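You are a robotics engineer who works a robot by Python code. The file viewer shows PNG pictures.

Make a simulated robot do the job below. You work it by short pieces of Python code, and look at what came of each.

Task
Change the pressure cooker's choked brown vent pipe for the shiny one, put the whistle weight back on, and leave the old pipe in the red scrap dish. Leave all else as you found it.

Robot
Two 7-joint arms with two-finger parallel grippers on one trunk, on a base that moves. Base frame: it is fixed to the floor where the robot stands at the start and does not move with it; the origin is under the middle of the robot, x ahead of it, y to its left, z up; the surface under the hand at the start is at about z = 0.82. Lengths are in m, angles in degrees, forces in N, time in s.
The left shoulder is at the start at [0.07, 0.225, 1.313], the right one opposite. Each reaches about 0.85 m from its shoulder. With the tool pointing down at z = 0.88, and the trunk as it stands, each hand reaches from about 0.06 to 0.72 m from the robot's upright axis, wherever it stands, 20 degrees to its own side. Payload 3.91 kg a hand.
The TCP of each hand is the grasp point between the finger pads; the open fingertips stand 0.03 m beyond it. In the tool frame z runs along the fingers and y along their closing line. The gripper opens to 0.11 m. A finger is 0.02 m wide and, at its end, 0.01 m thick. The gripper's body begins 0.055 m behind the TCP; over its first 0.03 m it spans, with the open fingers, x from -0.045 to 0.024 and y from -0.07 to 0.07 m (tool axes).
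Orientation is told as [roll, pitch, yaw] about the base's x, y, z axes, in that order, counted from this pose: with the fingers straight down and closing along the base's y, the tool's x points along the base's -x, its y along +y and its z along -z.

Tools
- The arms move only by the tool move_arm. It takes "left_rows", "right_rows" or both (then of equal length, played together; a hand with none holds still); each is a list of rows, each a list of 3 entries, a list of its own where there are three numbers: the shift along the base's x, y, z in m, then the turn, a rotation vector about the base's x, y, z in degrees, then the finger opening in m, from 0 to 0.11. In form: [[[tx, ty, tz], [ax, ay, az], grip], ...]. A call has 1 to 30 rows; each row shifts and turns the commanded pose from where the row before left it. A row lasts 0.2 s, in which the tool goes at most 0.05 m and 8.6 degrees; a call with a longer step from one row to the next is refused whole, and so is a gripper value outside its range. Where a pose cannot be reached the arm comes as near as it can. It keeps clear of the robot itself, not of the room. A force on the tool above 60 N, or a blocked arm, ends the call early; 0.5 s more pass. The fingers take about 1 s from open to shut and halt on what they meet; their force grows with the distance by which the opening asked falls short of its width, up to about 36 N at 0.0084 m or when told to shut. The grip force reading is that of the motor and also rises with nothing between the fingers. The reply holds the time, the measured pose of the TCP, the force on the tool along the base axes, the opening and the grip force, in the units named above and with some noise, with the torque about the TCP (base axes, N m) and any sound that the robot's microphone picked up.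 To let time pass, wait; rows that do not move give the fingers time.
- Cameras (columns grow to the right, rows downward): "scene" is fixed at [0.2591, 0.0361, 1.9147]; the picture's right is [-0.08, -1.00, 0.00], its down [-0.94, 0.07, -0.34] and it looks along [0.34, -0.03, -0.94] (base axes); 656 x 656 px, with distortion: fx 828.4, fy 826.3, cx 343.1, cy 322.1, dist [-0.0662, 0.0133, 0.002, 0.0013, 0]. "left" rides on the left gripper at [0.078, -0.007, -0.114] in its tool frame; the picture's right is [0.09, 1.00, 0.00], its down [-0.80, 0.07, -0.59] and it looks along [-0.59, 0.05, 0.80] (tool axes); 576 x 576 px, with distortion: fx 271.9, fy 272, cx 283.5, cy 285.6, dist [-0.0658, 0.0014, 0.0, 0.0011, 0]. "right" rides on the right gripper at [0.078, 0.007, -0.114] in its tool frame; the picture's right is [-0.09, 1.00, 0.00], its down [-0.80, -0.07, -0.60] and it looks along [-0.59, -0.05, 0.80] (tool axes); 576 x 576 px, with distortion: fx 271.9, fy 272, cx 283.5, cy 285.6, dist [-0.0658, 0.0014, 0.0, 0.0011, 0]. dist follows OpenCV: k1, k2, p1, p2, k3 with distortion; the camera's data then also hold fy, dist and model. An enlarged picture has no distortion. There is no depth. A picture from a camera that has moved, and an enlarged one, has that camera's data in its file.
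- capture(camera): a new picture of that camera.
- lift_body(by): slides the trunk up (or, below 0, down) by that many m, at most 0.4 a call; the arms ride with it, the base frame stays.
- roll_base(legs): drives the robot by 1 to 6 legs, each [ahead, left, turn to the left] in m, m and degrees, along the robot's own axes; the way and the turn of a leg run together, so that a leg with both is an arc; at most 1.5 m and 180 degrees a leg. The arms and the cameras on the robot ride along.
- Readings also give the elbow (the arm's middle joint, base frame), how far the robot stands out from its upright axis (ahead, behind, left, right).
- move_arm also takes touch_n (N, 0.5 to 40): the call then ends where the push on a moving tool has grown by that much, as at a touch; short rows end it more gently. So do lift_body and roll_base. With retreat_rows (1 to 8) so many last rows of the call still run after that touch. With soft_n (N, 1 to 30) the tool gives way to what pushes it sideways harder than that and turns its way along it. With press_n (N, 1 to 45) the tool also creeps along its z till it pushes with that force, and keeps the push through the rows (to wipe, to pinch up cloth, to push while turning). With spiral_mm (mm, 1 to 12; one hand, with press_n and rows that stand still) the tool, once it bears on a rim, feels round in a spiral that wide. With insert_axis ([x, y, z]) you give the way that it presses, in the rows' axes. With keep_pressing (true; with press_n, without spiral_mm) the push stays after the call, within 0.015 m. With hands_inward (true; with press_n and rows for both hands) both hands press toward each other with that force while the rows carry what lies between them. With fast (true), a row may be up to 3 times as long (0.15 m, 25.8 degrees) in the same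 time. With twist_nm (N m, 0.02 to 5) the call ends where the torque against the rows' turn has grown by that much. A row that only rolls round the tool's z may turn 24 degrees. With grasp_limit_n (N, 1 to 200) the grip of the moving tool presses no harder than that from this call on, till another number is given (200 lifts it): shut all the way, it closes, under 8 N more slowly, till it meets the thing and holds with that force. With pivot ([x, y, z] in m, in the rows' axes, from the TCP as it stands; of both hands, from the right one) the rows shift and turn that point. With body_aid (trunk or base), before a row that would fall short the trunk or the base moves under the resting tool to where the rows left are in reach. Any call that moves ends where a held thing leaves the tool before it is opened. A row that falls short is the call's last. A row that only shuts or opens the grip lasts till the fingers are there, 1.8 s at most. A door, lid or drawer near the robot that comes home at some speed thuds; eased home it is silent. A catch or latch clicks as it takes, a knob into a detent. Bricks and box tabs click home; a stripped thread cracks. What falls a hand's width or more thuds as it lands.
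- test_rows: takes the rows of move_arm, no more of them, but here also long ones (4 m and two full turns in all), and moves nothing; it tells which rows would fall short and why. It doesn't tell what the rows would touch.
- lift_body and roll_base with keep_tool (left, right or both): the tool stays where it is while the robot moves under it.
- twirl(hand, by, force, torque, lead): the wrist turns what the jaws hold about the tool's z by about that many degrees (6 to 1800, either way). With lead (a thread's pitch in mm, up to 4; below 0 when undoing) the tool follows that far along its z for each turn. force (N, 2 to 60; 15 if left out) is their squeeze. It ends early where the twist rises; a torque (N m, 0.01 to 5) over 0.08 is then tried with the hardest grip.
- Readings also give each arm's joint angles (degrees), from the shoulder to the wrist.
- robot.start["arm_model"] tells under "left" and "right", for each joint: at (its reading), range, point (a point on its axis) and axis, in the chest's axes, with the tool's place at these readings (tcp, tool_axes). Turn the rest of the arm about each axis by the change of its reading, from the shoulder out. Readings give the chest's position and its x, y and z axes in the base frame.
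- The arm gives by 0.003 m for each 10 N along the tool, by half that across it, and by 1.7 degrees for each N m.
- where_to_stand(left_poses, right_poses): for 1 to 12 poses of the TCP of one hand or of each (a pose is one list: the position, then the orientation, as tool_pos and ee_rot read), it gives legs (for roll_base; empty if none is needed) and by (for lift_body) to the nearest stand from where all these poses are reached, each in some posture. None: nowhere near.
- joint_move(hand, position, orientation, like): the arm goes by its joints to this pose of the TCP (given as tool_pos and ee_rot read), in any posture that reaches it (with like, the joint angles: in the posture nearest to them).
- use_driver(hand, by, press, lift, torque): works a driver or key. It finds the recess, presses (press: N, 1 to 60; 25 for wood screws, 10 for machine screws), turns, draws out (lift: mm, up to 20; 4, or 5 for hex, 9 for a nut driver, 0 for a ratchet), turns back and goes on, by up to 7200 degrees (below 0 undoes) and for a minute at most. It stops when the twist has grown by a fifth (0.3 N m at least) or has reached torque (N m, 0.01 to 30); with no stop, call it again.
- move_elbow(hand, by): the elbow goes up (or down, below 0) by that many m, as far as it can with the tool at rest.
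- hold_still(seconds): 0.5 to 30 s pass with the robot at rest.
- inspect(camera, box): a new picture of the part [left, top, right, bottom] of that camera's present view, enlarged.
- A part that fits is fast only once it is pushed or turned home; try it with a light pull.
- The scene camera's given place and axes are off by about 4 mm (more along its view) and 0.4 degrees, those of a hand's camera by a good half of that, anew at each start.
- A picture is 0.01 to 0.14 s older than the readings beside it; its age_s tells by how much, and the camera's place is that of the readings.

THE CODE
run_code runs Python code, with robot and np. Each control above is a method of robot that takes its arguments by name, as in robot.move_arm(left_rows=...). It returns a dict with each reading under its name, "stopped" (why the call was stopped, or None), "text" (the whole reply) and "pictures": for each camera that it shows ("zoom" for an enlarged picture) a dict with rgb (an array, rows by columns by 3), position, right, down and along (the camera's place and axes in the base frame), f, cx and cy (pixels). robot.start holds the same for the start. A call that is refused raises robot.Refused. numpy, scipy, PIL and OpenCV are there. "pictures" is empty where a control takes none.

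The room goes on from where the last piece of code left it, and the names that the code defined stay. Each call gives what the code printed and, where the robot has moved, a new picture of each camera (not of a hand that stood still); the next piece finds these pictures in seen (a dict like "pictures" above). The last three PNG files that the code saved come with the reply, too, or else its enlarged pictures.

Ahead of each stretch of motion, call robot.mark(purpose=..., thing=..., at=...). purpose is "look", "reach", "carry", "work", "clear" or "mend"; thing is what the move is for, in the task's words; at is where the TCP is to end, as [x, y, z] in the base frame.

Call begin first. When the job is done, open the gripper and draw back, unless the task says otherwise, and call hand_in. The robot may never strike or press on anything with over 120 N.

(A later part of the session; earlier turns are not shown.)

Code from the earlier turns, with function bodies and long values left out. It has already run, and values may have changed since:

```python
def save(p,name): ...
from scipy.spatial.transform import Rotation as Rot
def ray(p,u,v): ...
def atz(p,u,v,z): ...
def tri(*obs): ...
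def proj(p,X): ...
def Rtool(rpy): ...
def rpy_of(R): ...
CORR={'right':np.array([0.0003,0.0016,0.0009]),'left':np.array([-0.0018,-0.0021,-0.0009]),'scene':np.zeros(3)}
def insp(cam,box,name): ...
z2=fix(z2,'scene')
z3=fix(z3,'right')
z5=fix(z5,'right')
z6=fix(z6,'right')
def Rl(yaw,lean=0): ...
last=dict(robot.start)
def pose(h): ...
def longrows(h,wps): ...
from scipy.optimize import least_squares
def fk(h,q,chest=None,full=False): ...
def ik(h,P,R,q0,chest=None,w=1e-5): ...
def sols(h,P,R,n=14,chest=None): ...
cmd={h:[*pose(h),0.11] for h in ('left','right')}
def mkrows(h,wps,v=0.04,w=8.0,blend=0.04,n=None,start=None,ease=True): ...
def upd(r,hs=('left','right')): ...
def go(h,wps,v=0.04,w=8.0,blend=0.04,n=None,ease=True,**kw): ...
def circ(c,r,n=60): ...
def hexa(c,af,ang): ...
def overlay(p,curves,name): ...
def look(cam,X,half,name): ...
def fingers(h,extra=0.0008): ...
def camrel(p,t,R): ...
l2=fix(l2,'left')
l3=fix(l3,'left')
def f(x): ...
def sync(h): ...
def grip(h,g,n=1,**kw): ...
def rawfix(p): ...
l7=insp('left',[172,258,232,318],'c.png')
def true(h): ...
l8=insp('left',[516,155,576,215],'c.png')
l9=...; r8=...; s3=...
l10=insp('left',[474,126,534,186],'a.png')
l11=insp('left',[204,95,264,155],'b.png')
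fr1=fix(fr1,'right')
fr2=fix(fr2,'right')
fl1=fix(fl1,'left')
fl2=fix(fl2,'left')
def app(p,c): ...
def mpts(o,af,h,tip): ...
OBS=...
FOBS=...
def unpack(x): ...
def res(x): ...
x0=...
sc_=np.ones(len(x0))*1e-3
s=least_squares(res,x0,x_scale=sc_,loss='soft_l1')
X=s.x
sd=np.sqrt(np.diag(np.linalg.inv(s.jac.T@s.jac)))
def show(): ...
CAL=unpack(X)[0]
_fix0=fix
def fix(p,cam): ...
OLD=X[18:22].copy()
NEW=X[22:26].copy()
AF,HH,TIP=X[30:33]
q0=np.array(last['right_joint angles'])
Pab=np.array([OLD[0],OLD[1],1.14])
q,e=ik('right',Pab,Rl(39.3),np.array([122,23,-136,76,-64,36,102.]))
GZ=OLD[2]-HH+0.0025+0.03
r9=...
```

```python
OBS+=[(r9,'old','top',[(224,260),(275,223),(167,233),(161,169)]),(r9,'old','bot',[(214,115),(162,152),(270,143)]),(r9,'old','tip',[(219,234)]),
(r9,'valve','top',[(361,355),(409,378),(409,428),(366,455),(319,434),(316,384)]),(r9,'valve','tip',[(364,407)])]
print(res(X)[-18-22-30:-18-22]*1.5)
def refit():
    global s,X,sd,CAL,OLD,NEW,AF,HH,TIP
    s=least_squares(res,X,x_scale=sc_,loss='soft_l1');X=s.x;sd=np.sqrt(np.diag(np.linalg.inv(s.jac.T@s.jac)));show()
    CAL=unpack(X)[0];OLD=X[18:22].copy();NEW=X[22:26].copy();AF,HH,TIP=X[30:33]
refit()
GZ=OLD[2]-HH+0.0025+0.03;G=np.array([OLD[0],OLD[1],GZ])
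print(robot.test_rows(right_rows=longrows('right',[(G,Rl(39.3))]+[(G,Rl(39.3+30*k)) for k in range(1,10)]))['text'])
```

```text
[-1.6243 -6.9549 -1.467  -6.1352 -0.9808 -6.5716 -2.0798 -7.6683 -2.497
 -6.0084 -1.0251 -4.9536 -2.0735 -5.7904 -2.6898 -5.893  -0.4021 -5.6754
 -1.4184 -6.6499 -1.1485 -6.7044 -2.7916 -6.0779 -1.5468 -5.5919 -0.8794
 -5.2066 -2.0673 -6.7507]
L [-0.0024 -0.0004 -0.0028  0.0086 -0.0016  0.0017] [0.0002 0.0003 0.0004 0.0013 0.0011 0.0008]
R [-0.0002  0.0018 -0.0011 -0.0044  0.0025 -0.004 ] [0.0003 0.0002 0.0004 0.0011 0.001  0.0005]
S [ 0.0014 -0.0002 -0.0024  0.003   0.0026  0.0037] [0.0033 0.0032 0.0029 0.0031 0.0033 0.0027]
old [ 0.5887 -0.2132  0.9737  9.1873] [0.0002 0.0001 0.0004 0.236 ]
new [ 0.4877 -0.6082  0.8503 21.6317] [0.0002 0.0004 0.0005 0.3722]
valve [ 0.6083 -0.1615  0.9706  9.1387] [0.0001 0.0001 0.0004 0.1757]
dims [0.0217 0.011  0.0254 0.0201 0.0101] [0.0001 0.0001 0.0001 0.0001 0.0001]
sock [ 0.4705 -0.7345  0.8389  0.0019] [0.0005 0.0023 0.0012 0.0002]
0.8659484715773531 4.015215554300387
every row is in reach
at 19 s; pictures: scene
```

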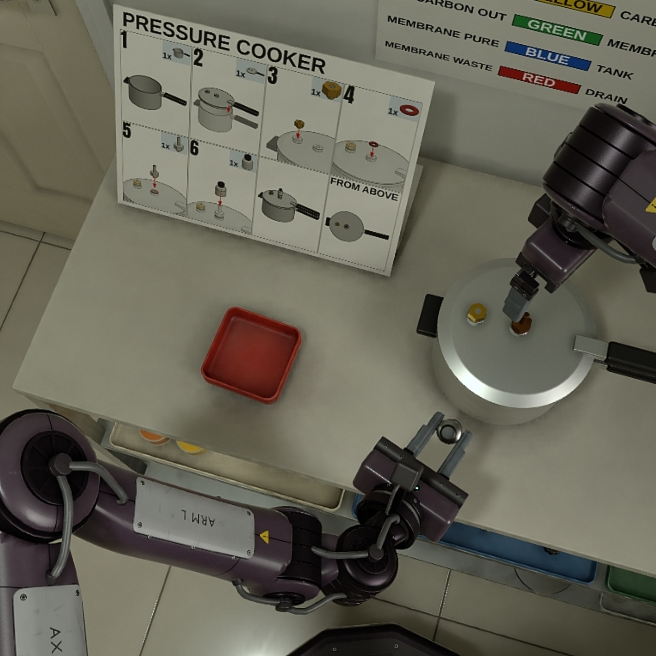

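```python
robot.mark(purpose='reach',thing='choked brown vent pipe',at=[float(x) for x in G])
r=go('right',[(G+[0,0,0.04],None,0.04),(G+[0,0,0.005],None,0.034)],v=0.025)
print(true('right')[0],rpy_of(true('right')[1]))
def fingers(h,extra=0.0015):
    t,R=true(h);o=last[h+'_opening']/2+extra
    return [np.array([[-0.01,s*o,0],[-0.01,s*o,0.03],[0.01,s*o,0.03],[0.01,s*o,0]])@R.T+t for s in (-1,1)]
def pipec(o): return [hexa(o[:3],AF,o[3]),hexa(o[:3]-[0,0,HH],AF,o[3]),circ(o[:3]+[0,0,TIP],0.0015)]
r10=look('right',OLD[:3],45,'a.png');overlay(r10,pipec(OLD)+fingers('right'),'a.png')
l12=look('left',OLD[:3],36,'b.png');overlay(l12,pipec(OLD)+fingers('right'),'b.png')
save(r10,'c.png')
```

```text
t 21.3 stopped: None
right tool_pos=[0.5875, -0.2125, 1.0001] ee_rot=[-0.1, -0.2, 39.2] ft_force=[0.5, -1.5, -0.1] wrist_torque=[0.01, 0.04, -0.02] opening=0.0353 grasp_force=0.0 joint angles=[104.9, 25.6, -127.7, 72.9, -63.3, 21.4, 98.9]
right joints allow a turn about the tool's z of : [80.0, -280.0]
[ 0.5876 -0.2138  1.0003] [ 0.0025 -0.2234 39.1828]
at 21 s; pictures: scene, right, a.png, b.png, c.png
```

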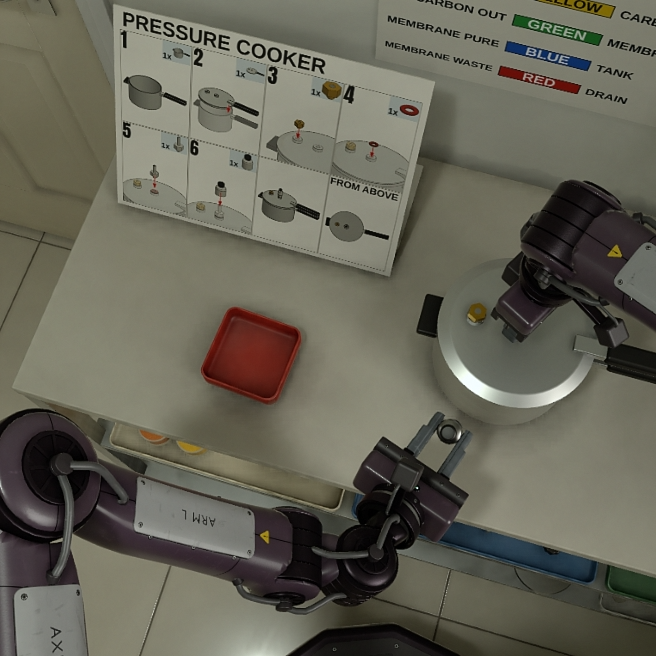

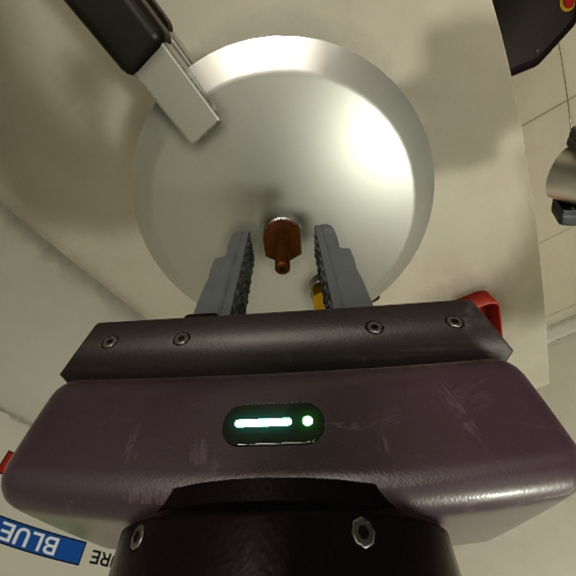

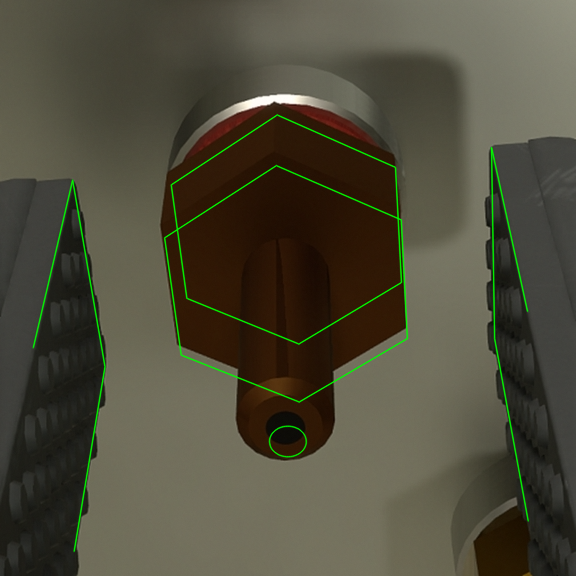

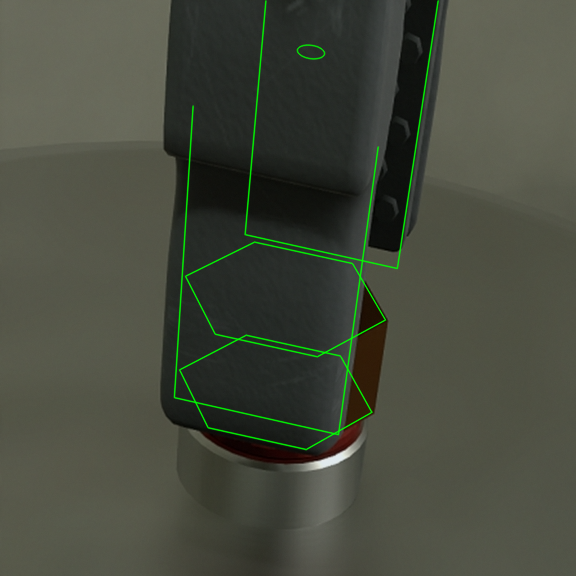

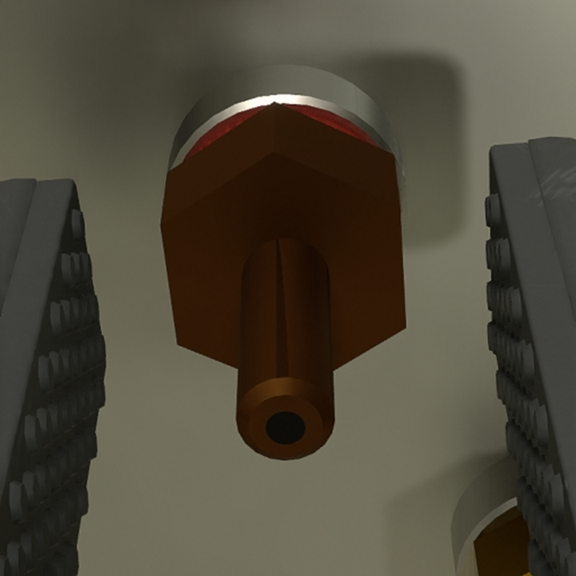

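```python
Fc,e1=tri((l12,397,251),(r10,73,179));Ht,e2=tri((l12,387,320),(r10,274,152));Hb,e3=tri((l12,374,413),(r10,276,102))
t,R=true('right')
print(Fc,e1,Ht,e2,Hb,e3)
for P in (Fc,Ht,Hb): print(R.T@(P-t))
print('other finger',R.T@(atz(r10,490,146,Fc[2])-t),R.T@(atz(r10,73,179,Fc[2])-t))
print('tip',R.T@(atz(r10,286,427,Ht[2]+TIP)-t))
for q in [(274,152),(161,224),(177,344),(406,327),(401,206)]: print(R.T@(atz(r10,*q,Ht[2])-t))
```

```text
[ 0.5917 -0.2348  0.9721] [0.0006, 0.0006] [ 0.5786 -0.2216  0.9734] [0.0004, 0.0004] [ 0.5784 -0.2216  0.9625] [0.0004, 0.0004]
[ 0.0102 -0.0189  0.0282]
[ 0.0121 -0.0004  0.0268]
[ 0.0122 -0.0003  0.0378]
other finger [0.0109 0.0189 0.0282] [ 0.0109 -0.0187  0.0282]
tip [ 0.     -0.0003  0.0014]
[ 0.0126 -0.0003  0.0268]
[ 0.0064 -0.0112  0.0268]
[-0.0063 -0.0113  0.0269]
[-0.0062  0.0106  0.0269]
[0.0064 0.0107 0.0268]
at 21 s; pictures: none, as the robot has not moved
```

```python
G=cmd['right'][0]+R@np.array([-0.0006,-0.0003,0])+[0,0,-0.0072]
robot.mark(purpose='reach',thing='choked brown vent pipe',at=[float(x) for x in G])
go('right',[(G,None,0.03)],v=0.004)
print(true('right')[0]-t)
grip('right',0.0,grasp_limit_n=200)
Gtrue=true('right');print(Gtrue[0])
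r11=look('right',OLD[:3],45,'a.png');l13=look('left',OLD[:3],36,'b.png')
def turn(h,deg,dz=0,step=20,g=None,dxy=(0,0),**kw):
    n=max(1,int(np.ceil(abs(deg)/step)));g=cmd[h][2] if g is None else g
    rows=[[[float(dxy[0]/n),float(dxy[1]/n),float(dz/n)],[0,0,float(deg/n)],g]]*n
    r=robot.move_arm(**{h+'_rows':rows},**kw);upd(r,(h,))
    if r['stopped']: cmd[h]=[*pose(h),g]
    else: cmd[h]=[cmd[h][0]+[dxy[0],dxy[1],dz],Rot.from_euler('z',deg,degrees=True).as_matrix()@cmd[h][1],g]
    return r
if np.linalg.norm(last['right_ft_force'])<8 and 0.018<last['right_opening']<0.023:
    robot.mark(purpose='work',thing='choked brown vent pipe',at=[float(x) for x in G])
    turn('right',12,step=3,twist_nm=1.2)
    r11=look('right',OLD[:3],45,'a.png');l13=look('left',OLD[:3],36,'b.png')
```

```text
t 22.2 stopped: None
right tool_pos=[0.5888, -0.2126, 0.9918] ee_rot=[0.0, -0.2, 39.2] ft_force=[-0.1, 0.2, 0.4] wrist_torque=[-0.01, 0.0, 0.05] opening=0.0296 grasp_force=0.0 joint angles=[103.9, 25.2, -127.7, 72.0, -62.7, 21.2, 98.7]
right joints allow a turn about the tool's z of : [80.0, -280.0]
[ 0.0025 -0.0004 -0.0068]
t 23.0 stopped: None
right tool_pos=[0.5897, -0.2129, 0.9926] ee_rot=[0.0, -0.2, 39.2] ft_force=[0.9, -0.9, 0.3] wrist_torque=[0.0, -0.01, 0.0] opening=0.0235 grasp_force=36.1 joint angles=[103.9, 25.2, -127.8, 71.9, -62.7, 21.3, 98.6]
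left_mean force : [-0.15, -0.04, -1.07]
right_mean force : [-0.1, 0.03, -0.01]
right joints allow a turn about the tool's z of : [80.0, -280.0]
[ 0.5909 -0.2125  0.9931]
at 23 s; pictures: scene, right, a.png, b.png
```

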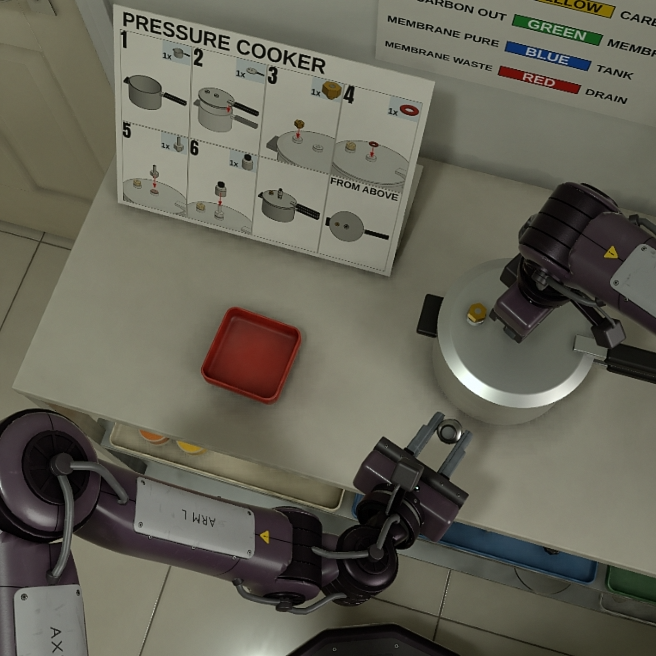

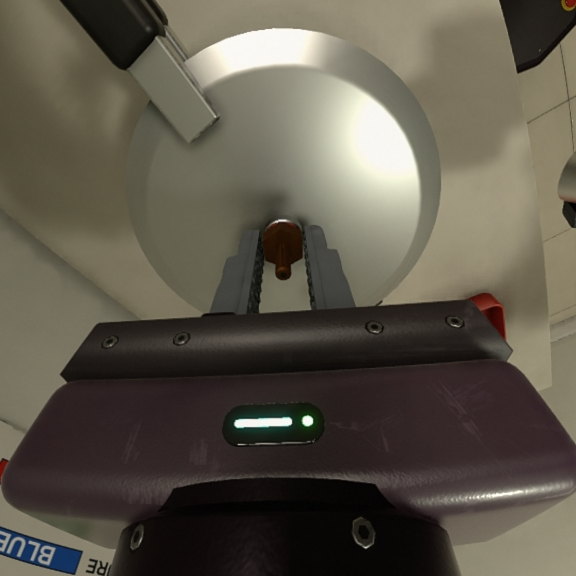

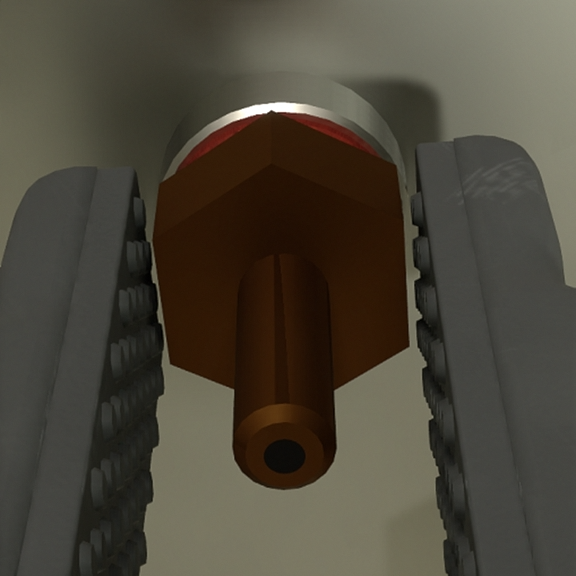

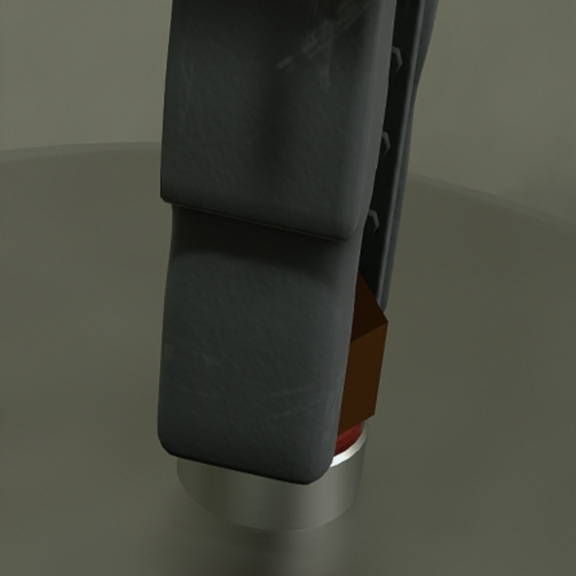

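```python
upd(robot.hold_still(seconds=0.5),('right',))
print(true('right')[0])
r11=look('right',OLD[:3],45,'a.png')
s4=insp('scene',[405,220,655,470],'c.png')
```

```text
t 23.5 stopped: None
right tool_pos=[0.5896, -0.2128, 0.9926] ee_rot=[0.0, -0.2, 39.2] ft_force=[0.6, -0.6, 0.3] wrist_torque=[0.0, -0.05, -0.02] opening=0.0235 grasp_force=36.8 joint angles=[103.9, 25.2, -127.7, 71.9, -62.7, 21.3, 98.6]
left_mean force : [-0.28, -0.1, -1.18]
right_mean force : [0.31, -0.24, -0.51]
[ 0.5909 -0.2125  0.9931]
at 24 s; pictures: scene, a.png, c.png
```

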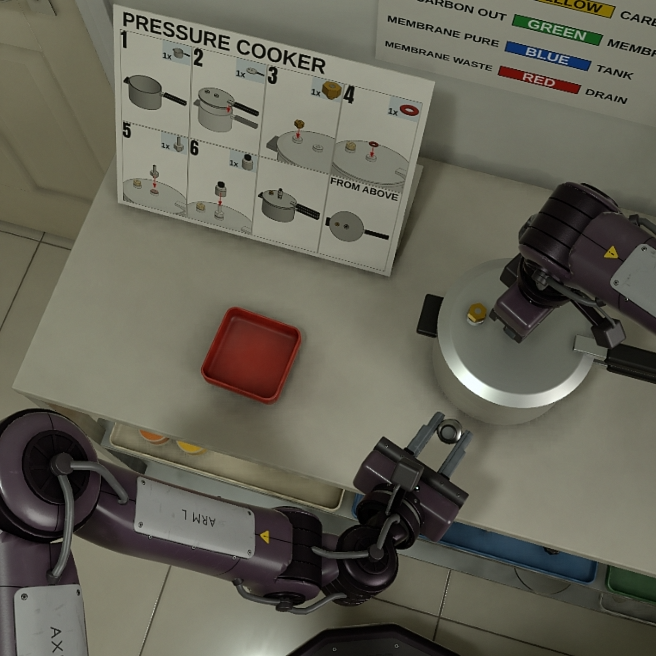

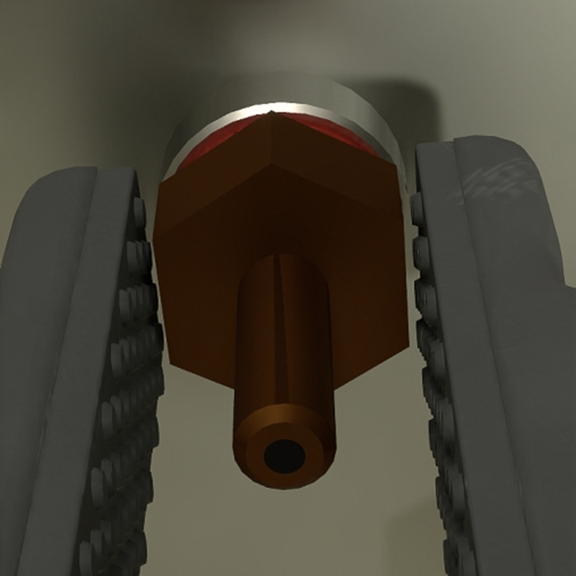

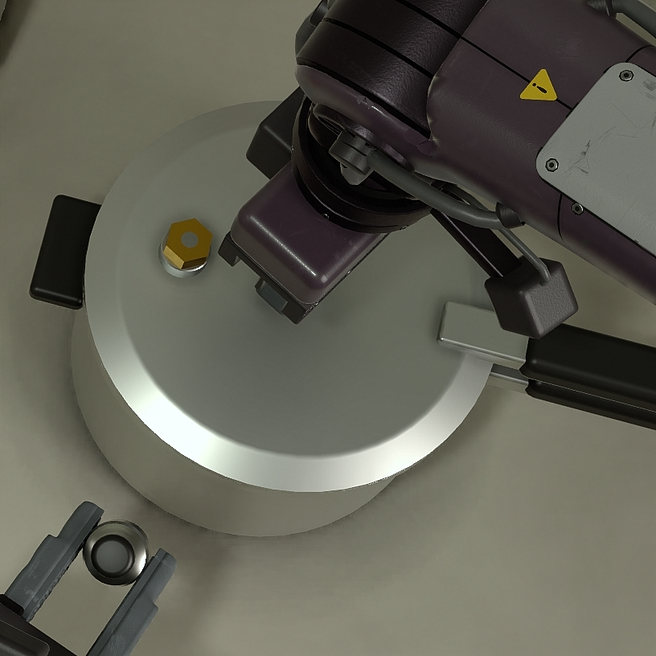

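```python
robot.mark(purpose='work',thing='choked brown vent pipe',at=[float(x) for x in G])
turn('right',15,step=4,twist_nm=1.2)
r12=insp('right',[238,200,328,290],'a.png');l13=look('left',OLD[:3],36,'b.png')
s4=insp('scene',[405,220,655,470],'c.png')
```

```text
t 24.6 stopped: None
right tool_pos=[0.5896, -0.2128, 0.9927] ee_rot=[0.0, -0.2, 53.9] ft_force=[1.0, -2.2, 0.3] wrist_torque=[-0.04, -0.07, -0.17] opening=0.0235 grasp_force=36.3 joint angles=[102.7, 25.7, -125.5, 71.3, -64.5, 20.0, 82.7]
right joints allow a turn about the tool's z of : [100.0, -260.0]
at 25 s; pictures: scene, right, a.png, b.png, c.png
```

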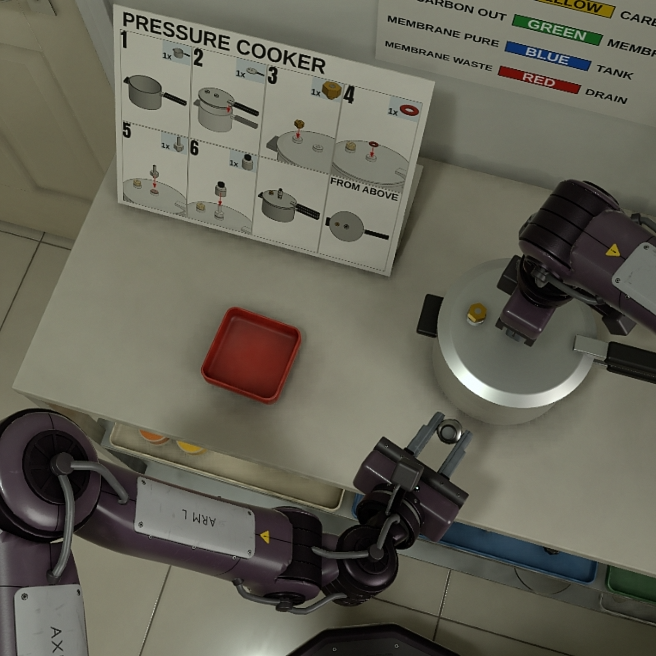

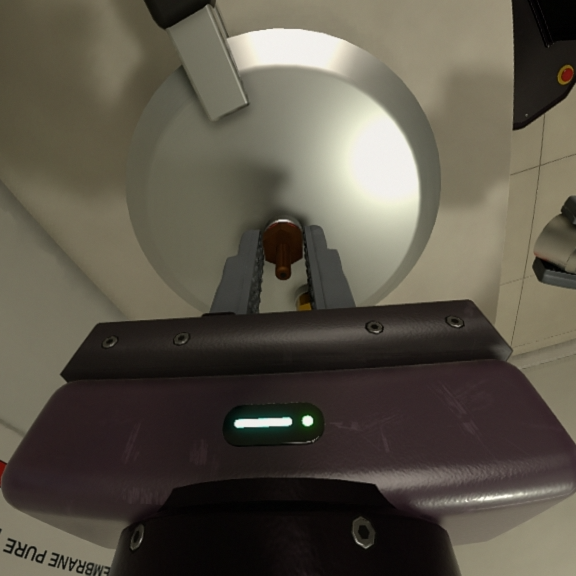

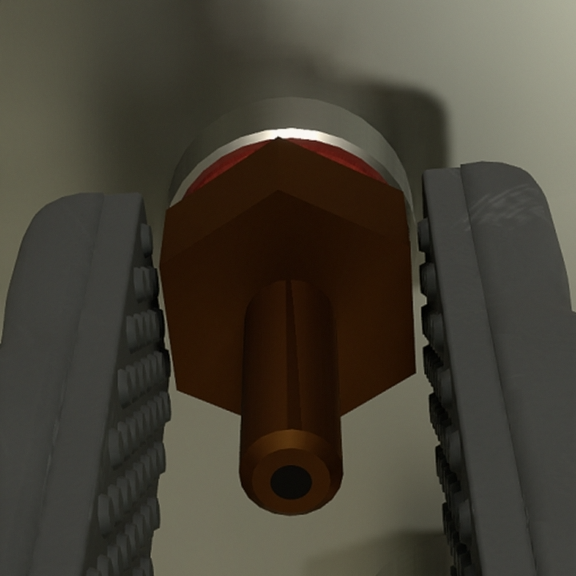

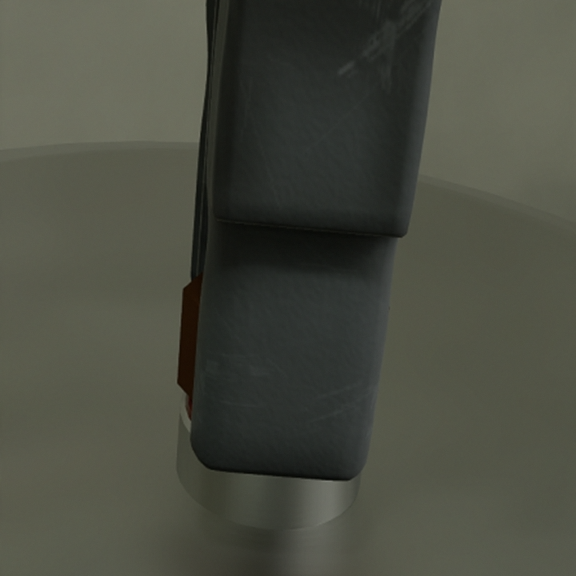

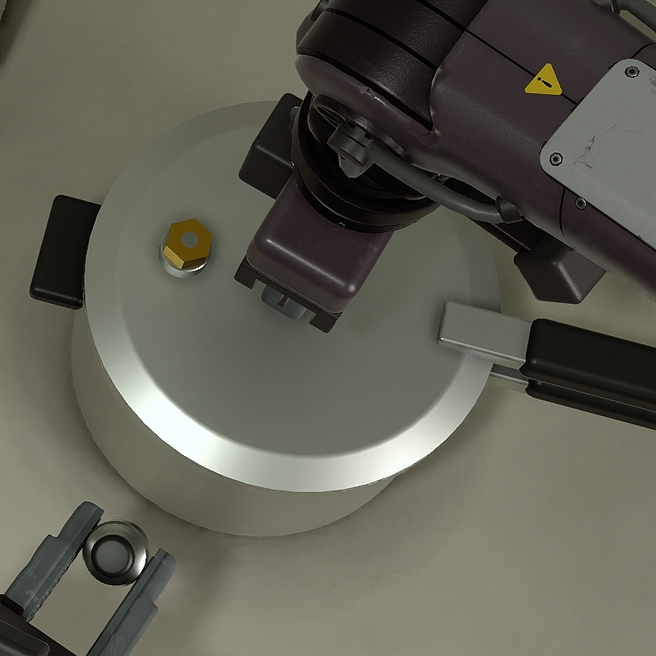

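```python
turn('right',225,dz=0.0009,step=19,twist_nm=0.6)
r13=insp('right',[238,200,328,290],'a.png');l14=look('left',OLD[:3],36,'b.png')
s4=insp('scene',[405,220,655,470],'c.png')
```

```text
t 27.4 stopped: None
right tool_pos=[0.5904, -0.215, 0.9947] ee_rot=[0.1, 0.1, -80.3] ft_force=[1.6, -0.6, -1.2] wrist_torque=[-0.07, 0.0, 0.0] opening=0.0235 grasp_force=36.2 joint angles=[104.5, 25.0, -128.6, 72.4, -62.2, 21.7, -141.3]
right joints allow a turn about the tool's z of : [320.0, -40.0]
at 27 s; pictures: scene, right, a.png, b.png, c.png
```

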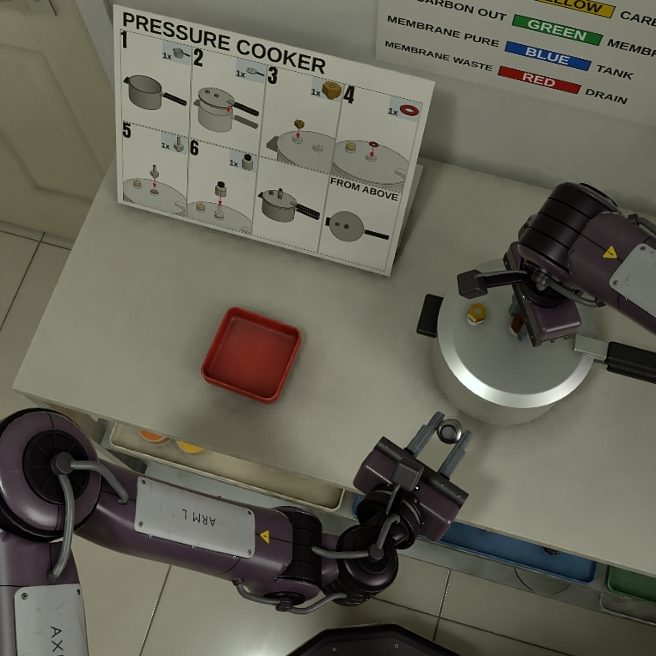

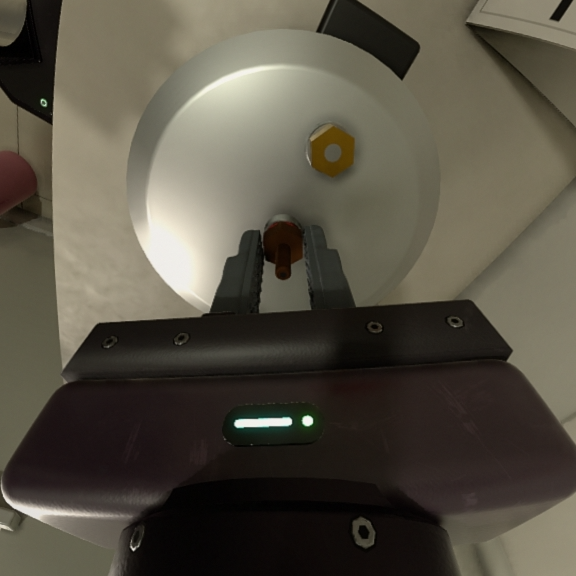

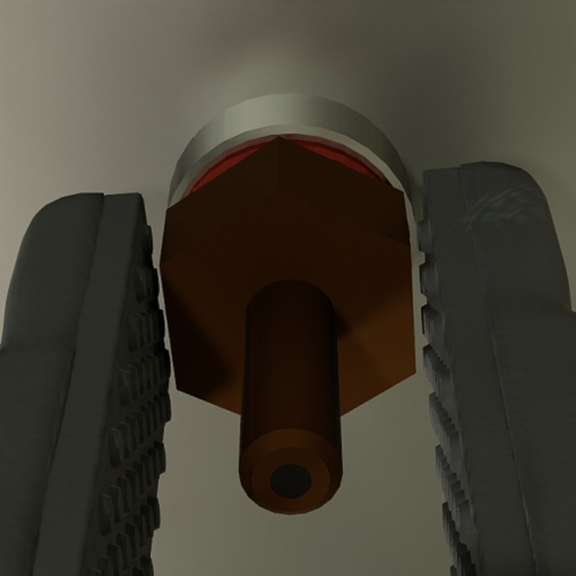

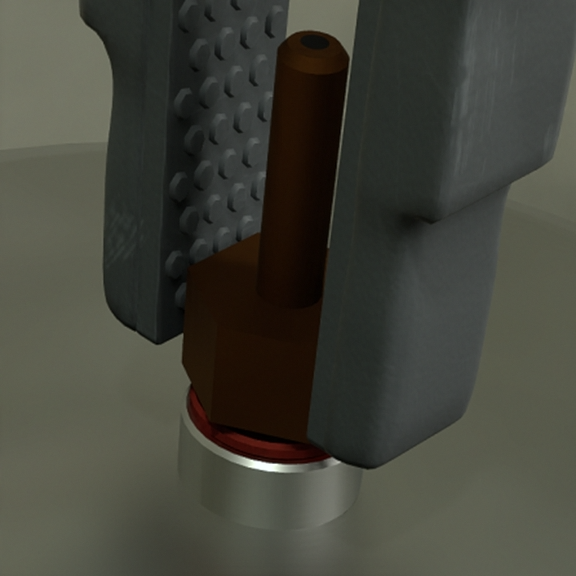

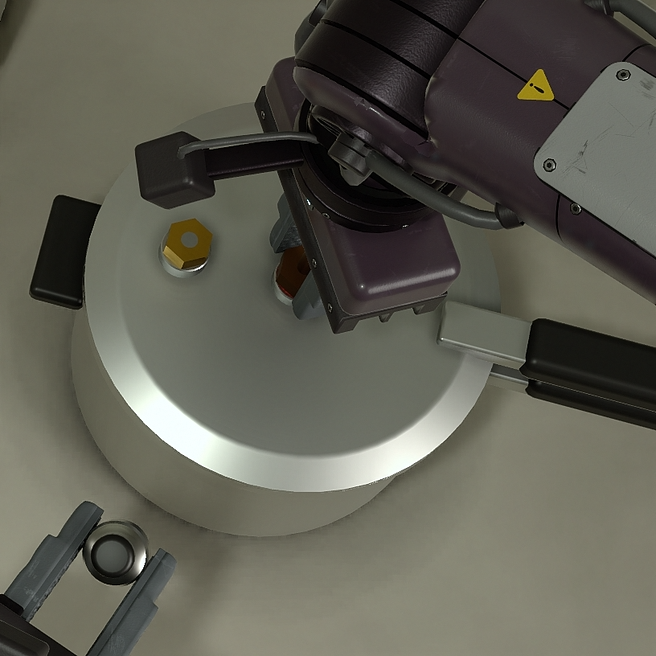

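```python
def shift(h,d,still=3,g=None,**kw):
    g=cmd[h][2] if g is None else g
    r=robot.move_arm(**{h+'_rows':[[[float(x) for x in d],[0,0,0],g]]+[[[0,0,0],[0,0,0],g]]*still},**kw);upd(r,(h,))
    cmd[h]=[cmd[h][0]+np.array(d),cmd[h][1],g] if not r['stopped'] else [*pose(h),g]
    return r
r=shift('right',[0,0,0.001])
LB=None
p=fix(robot.capture(camera='left')['pictures']['left'],'left');u_,v_=proj(p,OLD[:3])[0];LB=[u_-36,v_-36,u_+36,v_+36];print(LB)
l15=insp('left',LB,'b.png')
```

```text
t 28.2 stopped: None
right tool_pos=[0.5904, -0.215, 0.9947] ee_rot=[0.0, 0.1, -80.4] ft_force=[1.2, -0.6, -3.6] wrist_torque=[-0.07, -0.03, 0.02] opening=0.0235 grasp_force=35.5 joint angles=[104.6, 25.1, -128.6, 72.5, -62.3, 21.7, -141.2]
left_mean force : [-0.4, -0.13, -1.2]
right_mean force : [0.87, -0.5, -3.87]
right joints allow a turn about the tool's z of : [320.0, -40.0]
[np.float64(255.6674636089581), np.float64(71.24351185754094), np.float64(327.6674636089581), np.float64(143.24351185754094)]
at 28 s; pictures: scene, b.png
```

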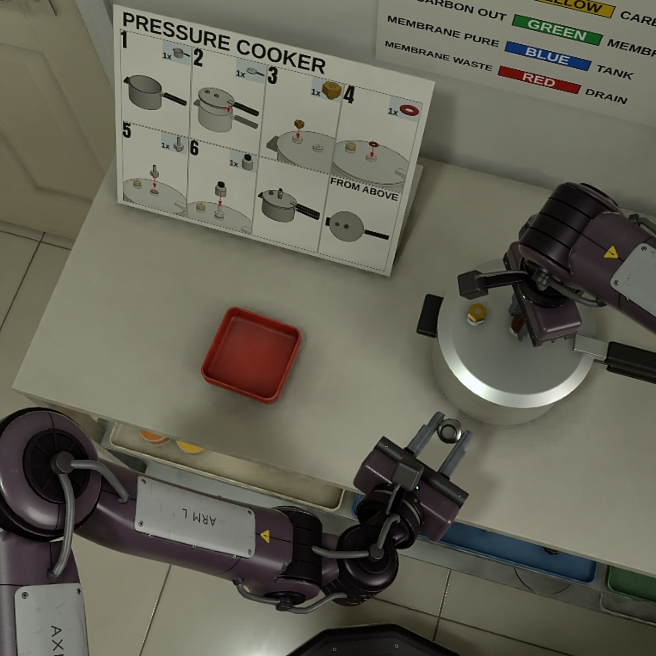

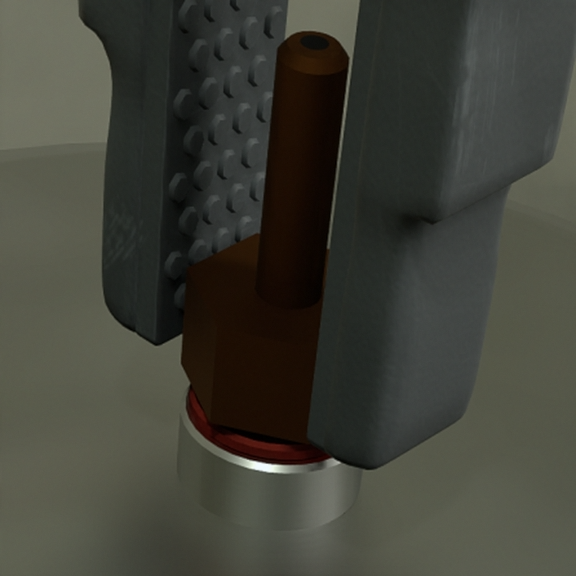

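```python
def play(h,rows,**kw):
    rows=[[[float(x) for x in a],[float(x) for x in b],float(g)] for a,b,g in rows]
    r=robot.move_arm(**{h+'_rows':rows},**kw);upd(r,(h,))
    if r['stopped']: cmd[h]=[*pose(h),rows[-1][2]]
    else:
        for a,b,g in rows: cmd[h]=[cmd[h][0]+np.array(a),Rot.from_rotvec(b,degrees=True).as_matrix()@cmd[h][1],g]
    return r
Z3=[0,0,0]
def spin(deg,dz,g,step=23.5):
    n=int(np.ceil(abs(deg)/step));return [[[0,0,dz/n],[0,0,deg/n],g] for i in range(n)]
def undo_stroke(deg=300,pitch=0.00145):
    r=play('right',[[[0,0,-0.001],Z3,0.034],[Z3,Z3,0.034],[Z3,Z3,0.034]])
    if last['right_opening']<0.03: r=play('right',[[Z3,Z3,0.034]])
    if r['stopped'] or last['right_opening']<0.03: return None
    r=play('right',spin(-deg,0,0.034)+[[Z3,Z3,0.0]])
    if r['stopped'] or last['right_grasp_force']<25: return None
    rows=spin(deg,pitch*deg/360,0.0);rows[-1]=[rows[-1][0],rows[-1][1],0.0]
    return play('right',rows+[[[0,0,0.001],Z3,0.0]]+[[Z3,Z3,0.0]]*3,twist_nm=0.6)
robot.mark(purpose='work',thing='choked brown vent pipe',at=[float(x) for x in cmd['right'][0]+[0,0,0.0012]])
r=undo_stroke()
l15=insp('left',LB,'b.png');r13=insp('right',[238,200,328,290],'a.png')
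```

```text
t 29.2 stopped: None
right tool_pos=[0.5893, -0.2139, 0.9956] ee_rot=[0.1, 0.2, -80.6] ft_force=[-0.6, -0.1, -0.9] wrist_torque=[-0.04, 0.01, 0.0] opening=0.0344 grasp_force=0.1 joint angles=[104.5, 24.9, -128.5, 72.1, -62.4, 22.0, -141.1]
left_mean force : [0.36, -0.18, -0.86]
right_mean force : [-0.09, -0.2, -0.64]
right joints allow a turn about the tool's z of : [320.0, -40.0]
t 32.8 stopped: None
right tool_pos=[0.5888, -0.2139, 0.9956] ee_rot=[0.2, 0.2, -20.9] ft_force=[0.4, 0.5, -0.4] wrist_torque=[0.03, -0.02, -0.03] opening=0.0234 grasp_force=36.5 joint angles=[95.8, 28.9, -110.8, 68.5, -74.7, 11.2, 151.0]
right joints allow a turn about the tool's z of : [20.0, -340.0]
t 36.3 stopped: None
right tool_pos=[0.589, -0.2129, 0.996] ee_rot=[0.2, 0.1, -80.5] ft_force=[0.7, -2.0, -0.6] wrist_torque=[-0.03, -0.03, 0.04] opening=0.0234 grasp_force=35.5 joint angles=[104.6, 25.2, -128.1, 72.5, -62.7, 21.5, -141.3]
left_mean force : [-0.22, 0.15, -0.93]
right_mean force : [1.25, -1.5, 0.35]
right joints allow a turn about the tool's z of : [320.0, -40.0]
at 36 s; pictures: scene, b.png, a.png
```

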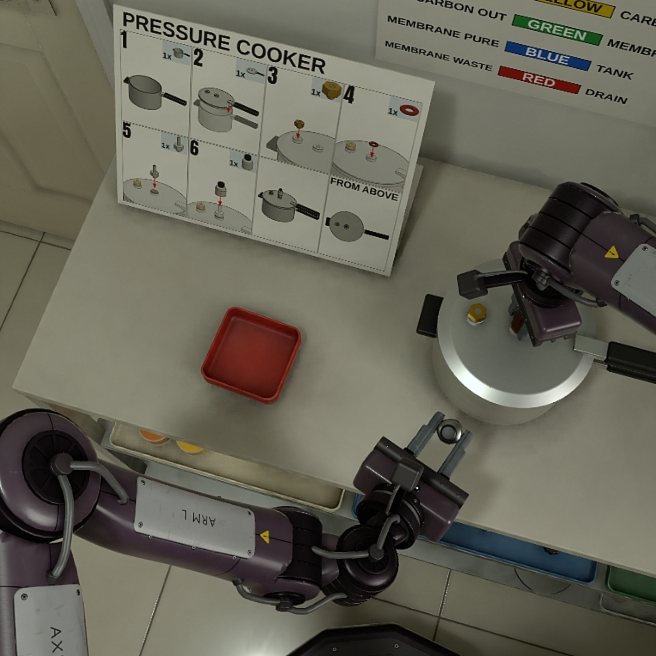

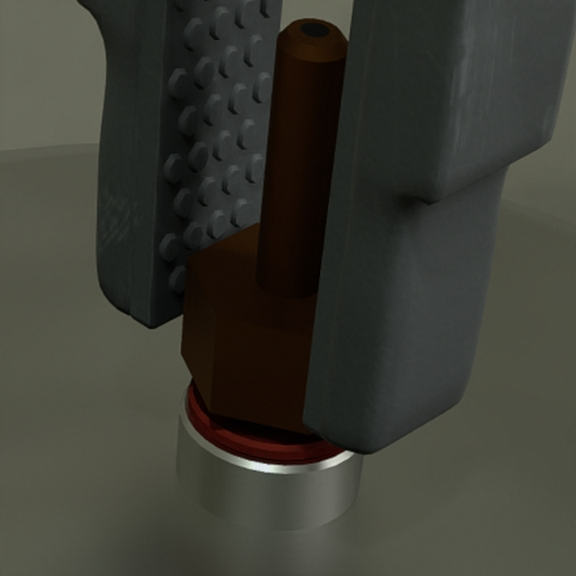

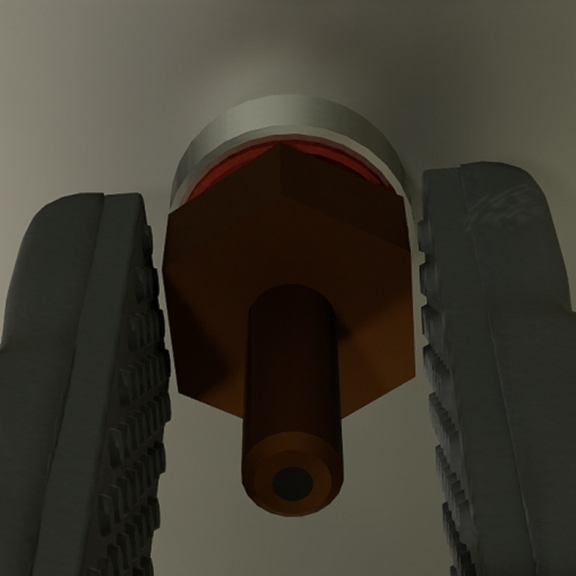

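```python
r=shift('right',[0,0,0.0012])
l16=insp('left',LB,'b.png');print(true('right')[0])
```

```text
t 37.2 stopped: None
right tool_pos=[0.589, -0.2129, 0.9961] ee_rot=[0.2, 0.1, -80.5] ft_force=[1.3, -0.2, -5.4] wrist_torque=[-0.04, -0.03, 0.03] opening=0.0234 grasp_force=35.7 joint angles=[104.7, 25.4, -128.0, 72.8, -62.8, 21.4, -141.2]
left_mean force : [-0.16, -0.06, -0.83]
right_mean force : [1.27, -0.86, -4.89]
right joints allow a turn about the tool's z of : [320.0, -40.0]
[ 0.5887 -0.2131  0.9975]
at 37 s; pictures: scene, b.png
```

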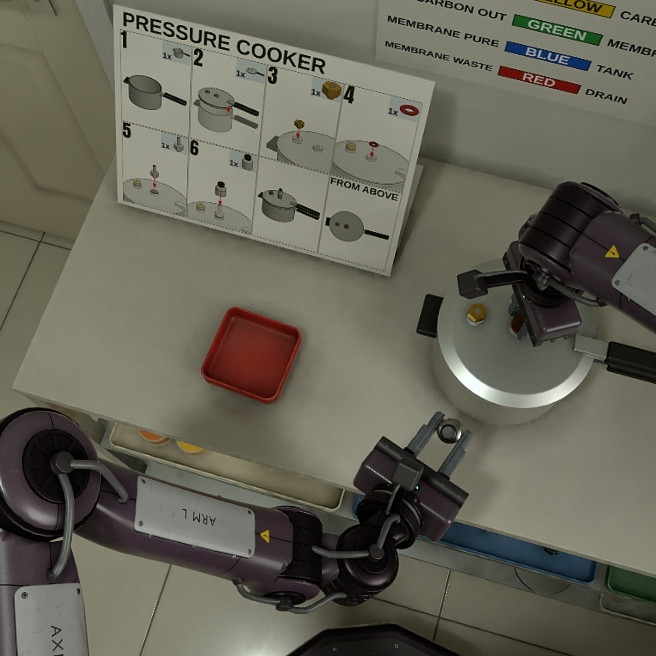

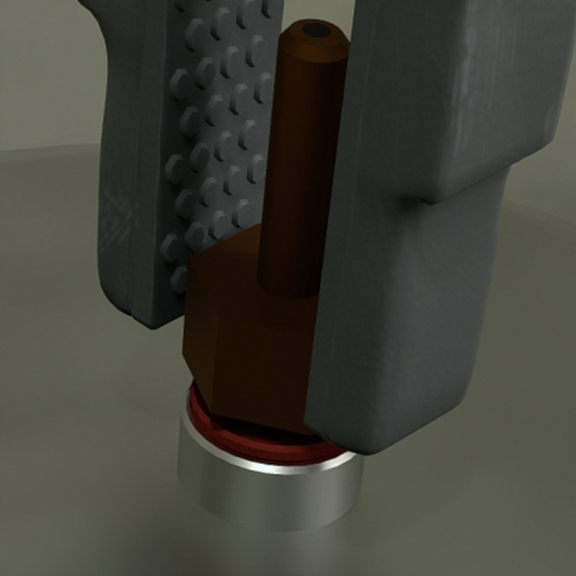

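```python
def undo_stroke(deg=300,pitch=0.0015,rel=0.0022,pull=0.002):
    r=play('right',[[[0,0,-rel/2],Z3,0.034],[[0,0,-rel/2],Z3,0.034],[Z3,Z3,0.034]])
    if last['right_opening']<0.03: r=play('right',[[Z3,Z3,0.034]])
    if r['stopped'] or last['right_opening']<0.03: return None
    r=play('right',spin(-deg,0,0.034)+[[Z3,Z3,0.0]])
    if r['stopped'] or last['right_grasp_force']<25: return None
    return play('right',spin(deg,pitch*deg/360,0.0)+[[[0,0,pull],Z3,0.0]]+[[Z3,Z3,0.0]]*3,twist_nm=0.6)
robot.mark(purpose='work',thing='choked brown vent pipe',at=[float(x) for x in cmd['right'][0]+[0,0,0.001]])
r=undo_stroke()
l15=insp('left',LB,'b.png');r13=insp('right',[238,200,328,290],'a.png')
```

```text
t 38.4 stopped: None
right tool_pos=[0.5892, -0.2134, 0.9951] ee_rot=[0.1, 0.1, -80.5] ft_force=[0.2, -0.4, 0.2] wrist_torque=[0.02, -0.01, 0.04] opening=0.0343 grasp_force=0.2 joint angles=[104.5, 25.3, -128.1, 72.5, -62.7, 21.5, -141.3]
right joints allow a turn about the tool's z of : [320.0, -40.0]
t 42.1 stopped: None
right tool_pos=[0.5897, -0.2133, 0.9951] ee_rot=[0.0, 0.1, -20.8] ft_force=[-1.5, -0.4, -0.2] wrist_torque=[-0.09, 0.03, 0.0] opening=0.0236 grasp_force=36.4 joint angles=[95.6, 28.3, -111.3, 68.0, -74.5, 11.3, 151.2]
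right joints allow a turn about the tool's z of : [20.0, -340.0]
t 45.6 stopped: None
right tool_pos=[0.5893, -0.2143, 0.9967] ee_rot=[-0.1, 0.4, -80.7] ft_force=[0.3, 1.8, -7.3] wrist_torque=[0.03, -0.06, 0.02] opening=0.0236 grasp_force=35.8 joint angles=[104.8, 25.3, -128.1, 72.6, -62.9, 21.9, -141.1]
left_mean force : [0.33, -0.03, -0.74]
right_mean force : [0.64, 1.39, -7.5]
right joints allow a turn about the tool's z of : [320.0, -40.0]
at 46 s; pictures: scene, b.png, a.png
```

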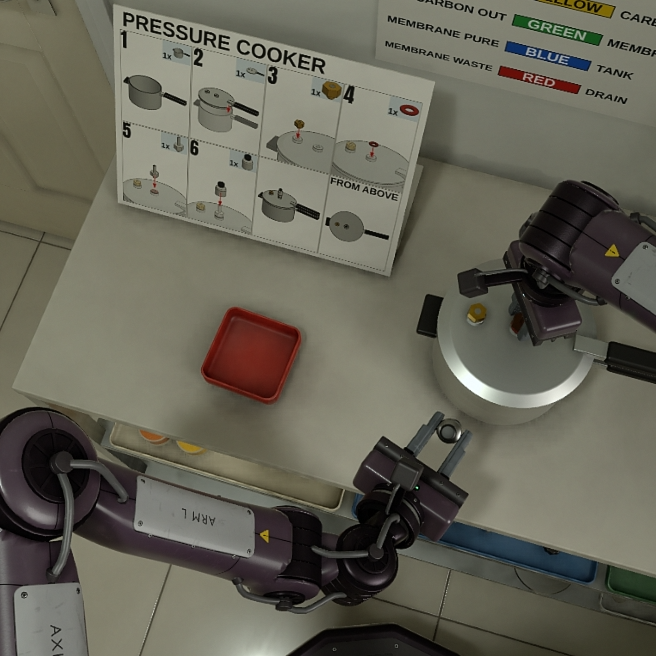

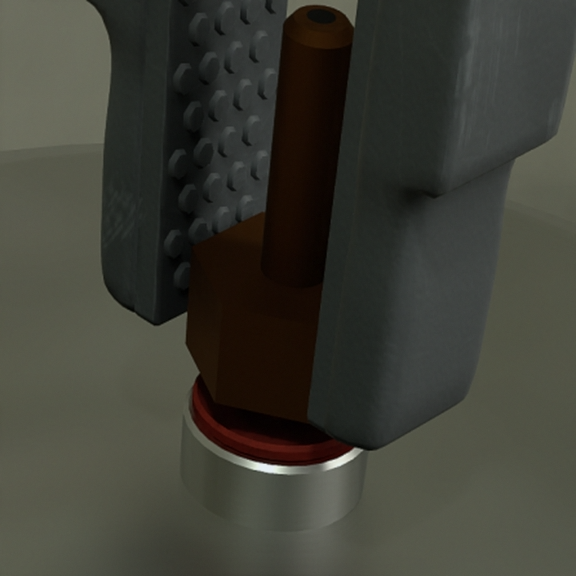

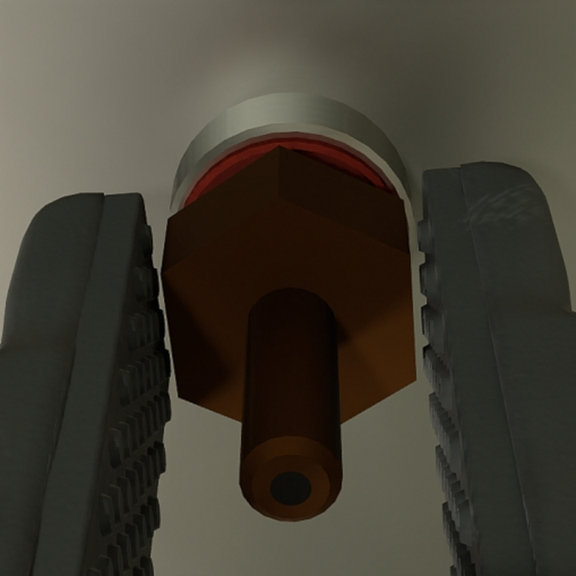

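```python
robot.mark(purpose='work',thing='choked brown vent pipe',at=[float(x) for x in cmd['right'][0]+[0,0,0.001]])
r=undo_stroke(rel=0.002,pull=0.0018)
LB=[252,62,332,142]
l15=insp('left',LB,'b.png');r13=insp('right',[238,200,328,290],'a.png')
```

```text
t 46.5 stopped: None
right tool_pos=[0.5891, -0.2111, 0.9969] ee_rot=[-0.2, -0.1, -80.7] ft_force=[0.1, 0.3, 0.9] wrist_torque=[-0.04, 0.0, 0.02] opening=0.0346 grasp_force=0.1 joint angles=[104.8, 24.8, -128.3, 72.0, -63.2, 22.1, -141.2]
right joints allow a turn about the tool's z of : [320.0, -40.0]
t 50.1 stopped: None
right tool_pos=[0.5884, -0.2136, 0.997] ee_rot=[0.0, 0.1, -20.9] ft_force=[0.4, 0.3, -0.5] wrist_torque=[0.0, 0.01, 0.02] opening=0.0235 grasp_force=36.1 joint angles=[94.8, 28.9, -109.1, 67.9, -75.8, 10.1, 150.4]
right joints allow a turn about the tool's z of : [20.0, -340.0]
t 53.6 stopped: None
right tool_pos=[0.5893, -0.212, 0.9978] ee_rot=[0.1, 0.3, -80.6] ft_force=[-0.5, 1.1, -5.2] wrist_torque=[0.07, -0.04, 0.0] opening=0.0235 grasp_force=36.0 joint angles=[103.8, 26.0, -125.9, 72.3, -64.5, 20.5, -142.3]
left_mean force : [-0.11, 0.06, -1.21]
right_mean force : [0.95, 1.09, -3.46]
right joints allow a turn about the tool's z of : [320.0, -40.0]
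at 54 s; pictures: scene, b.png, a.png
```

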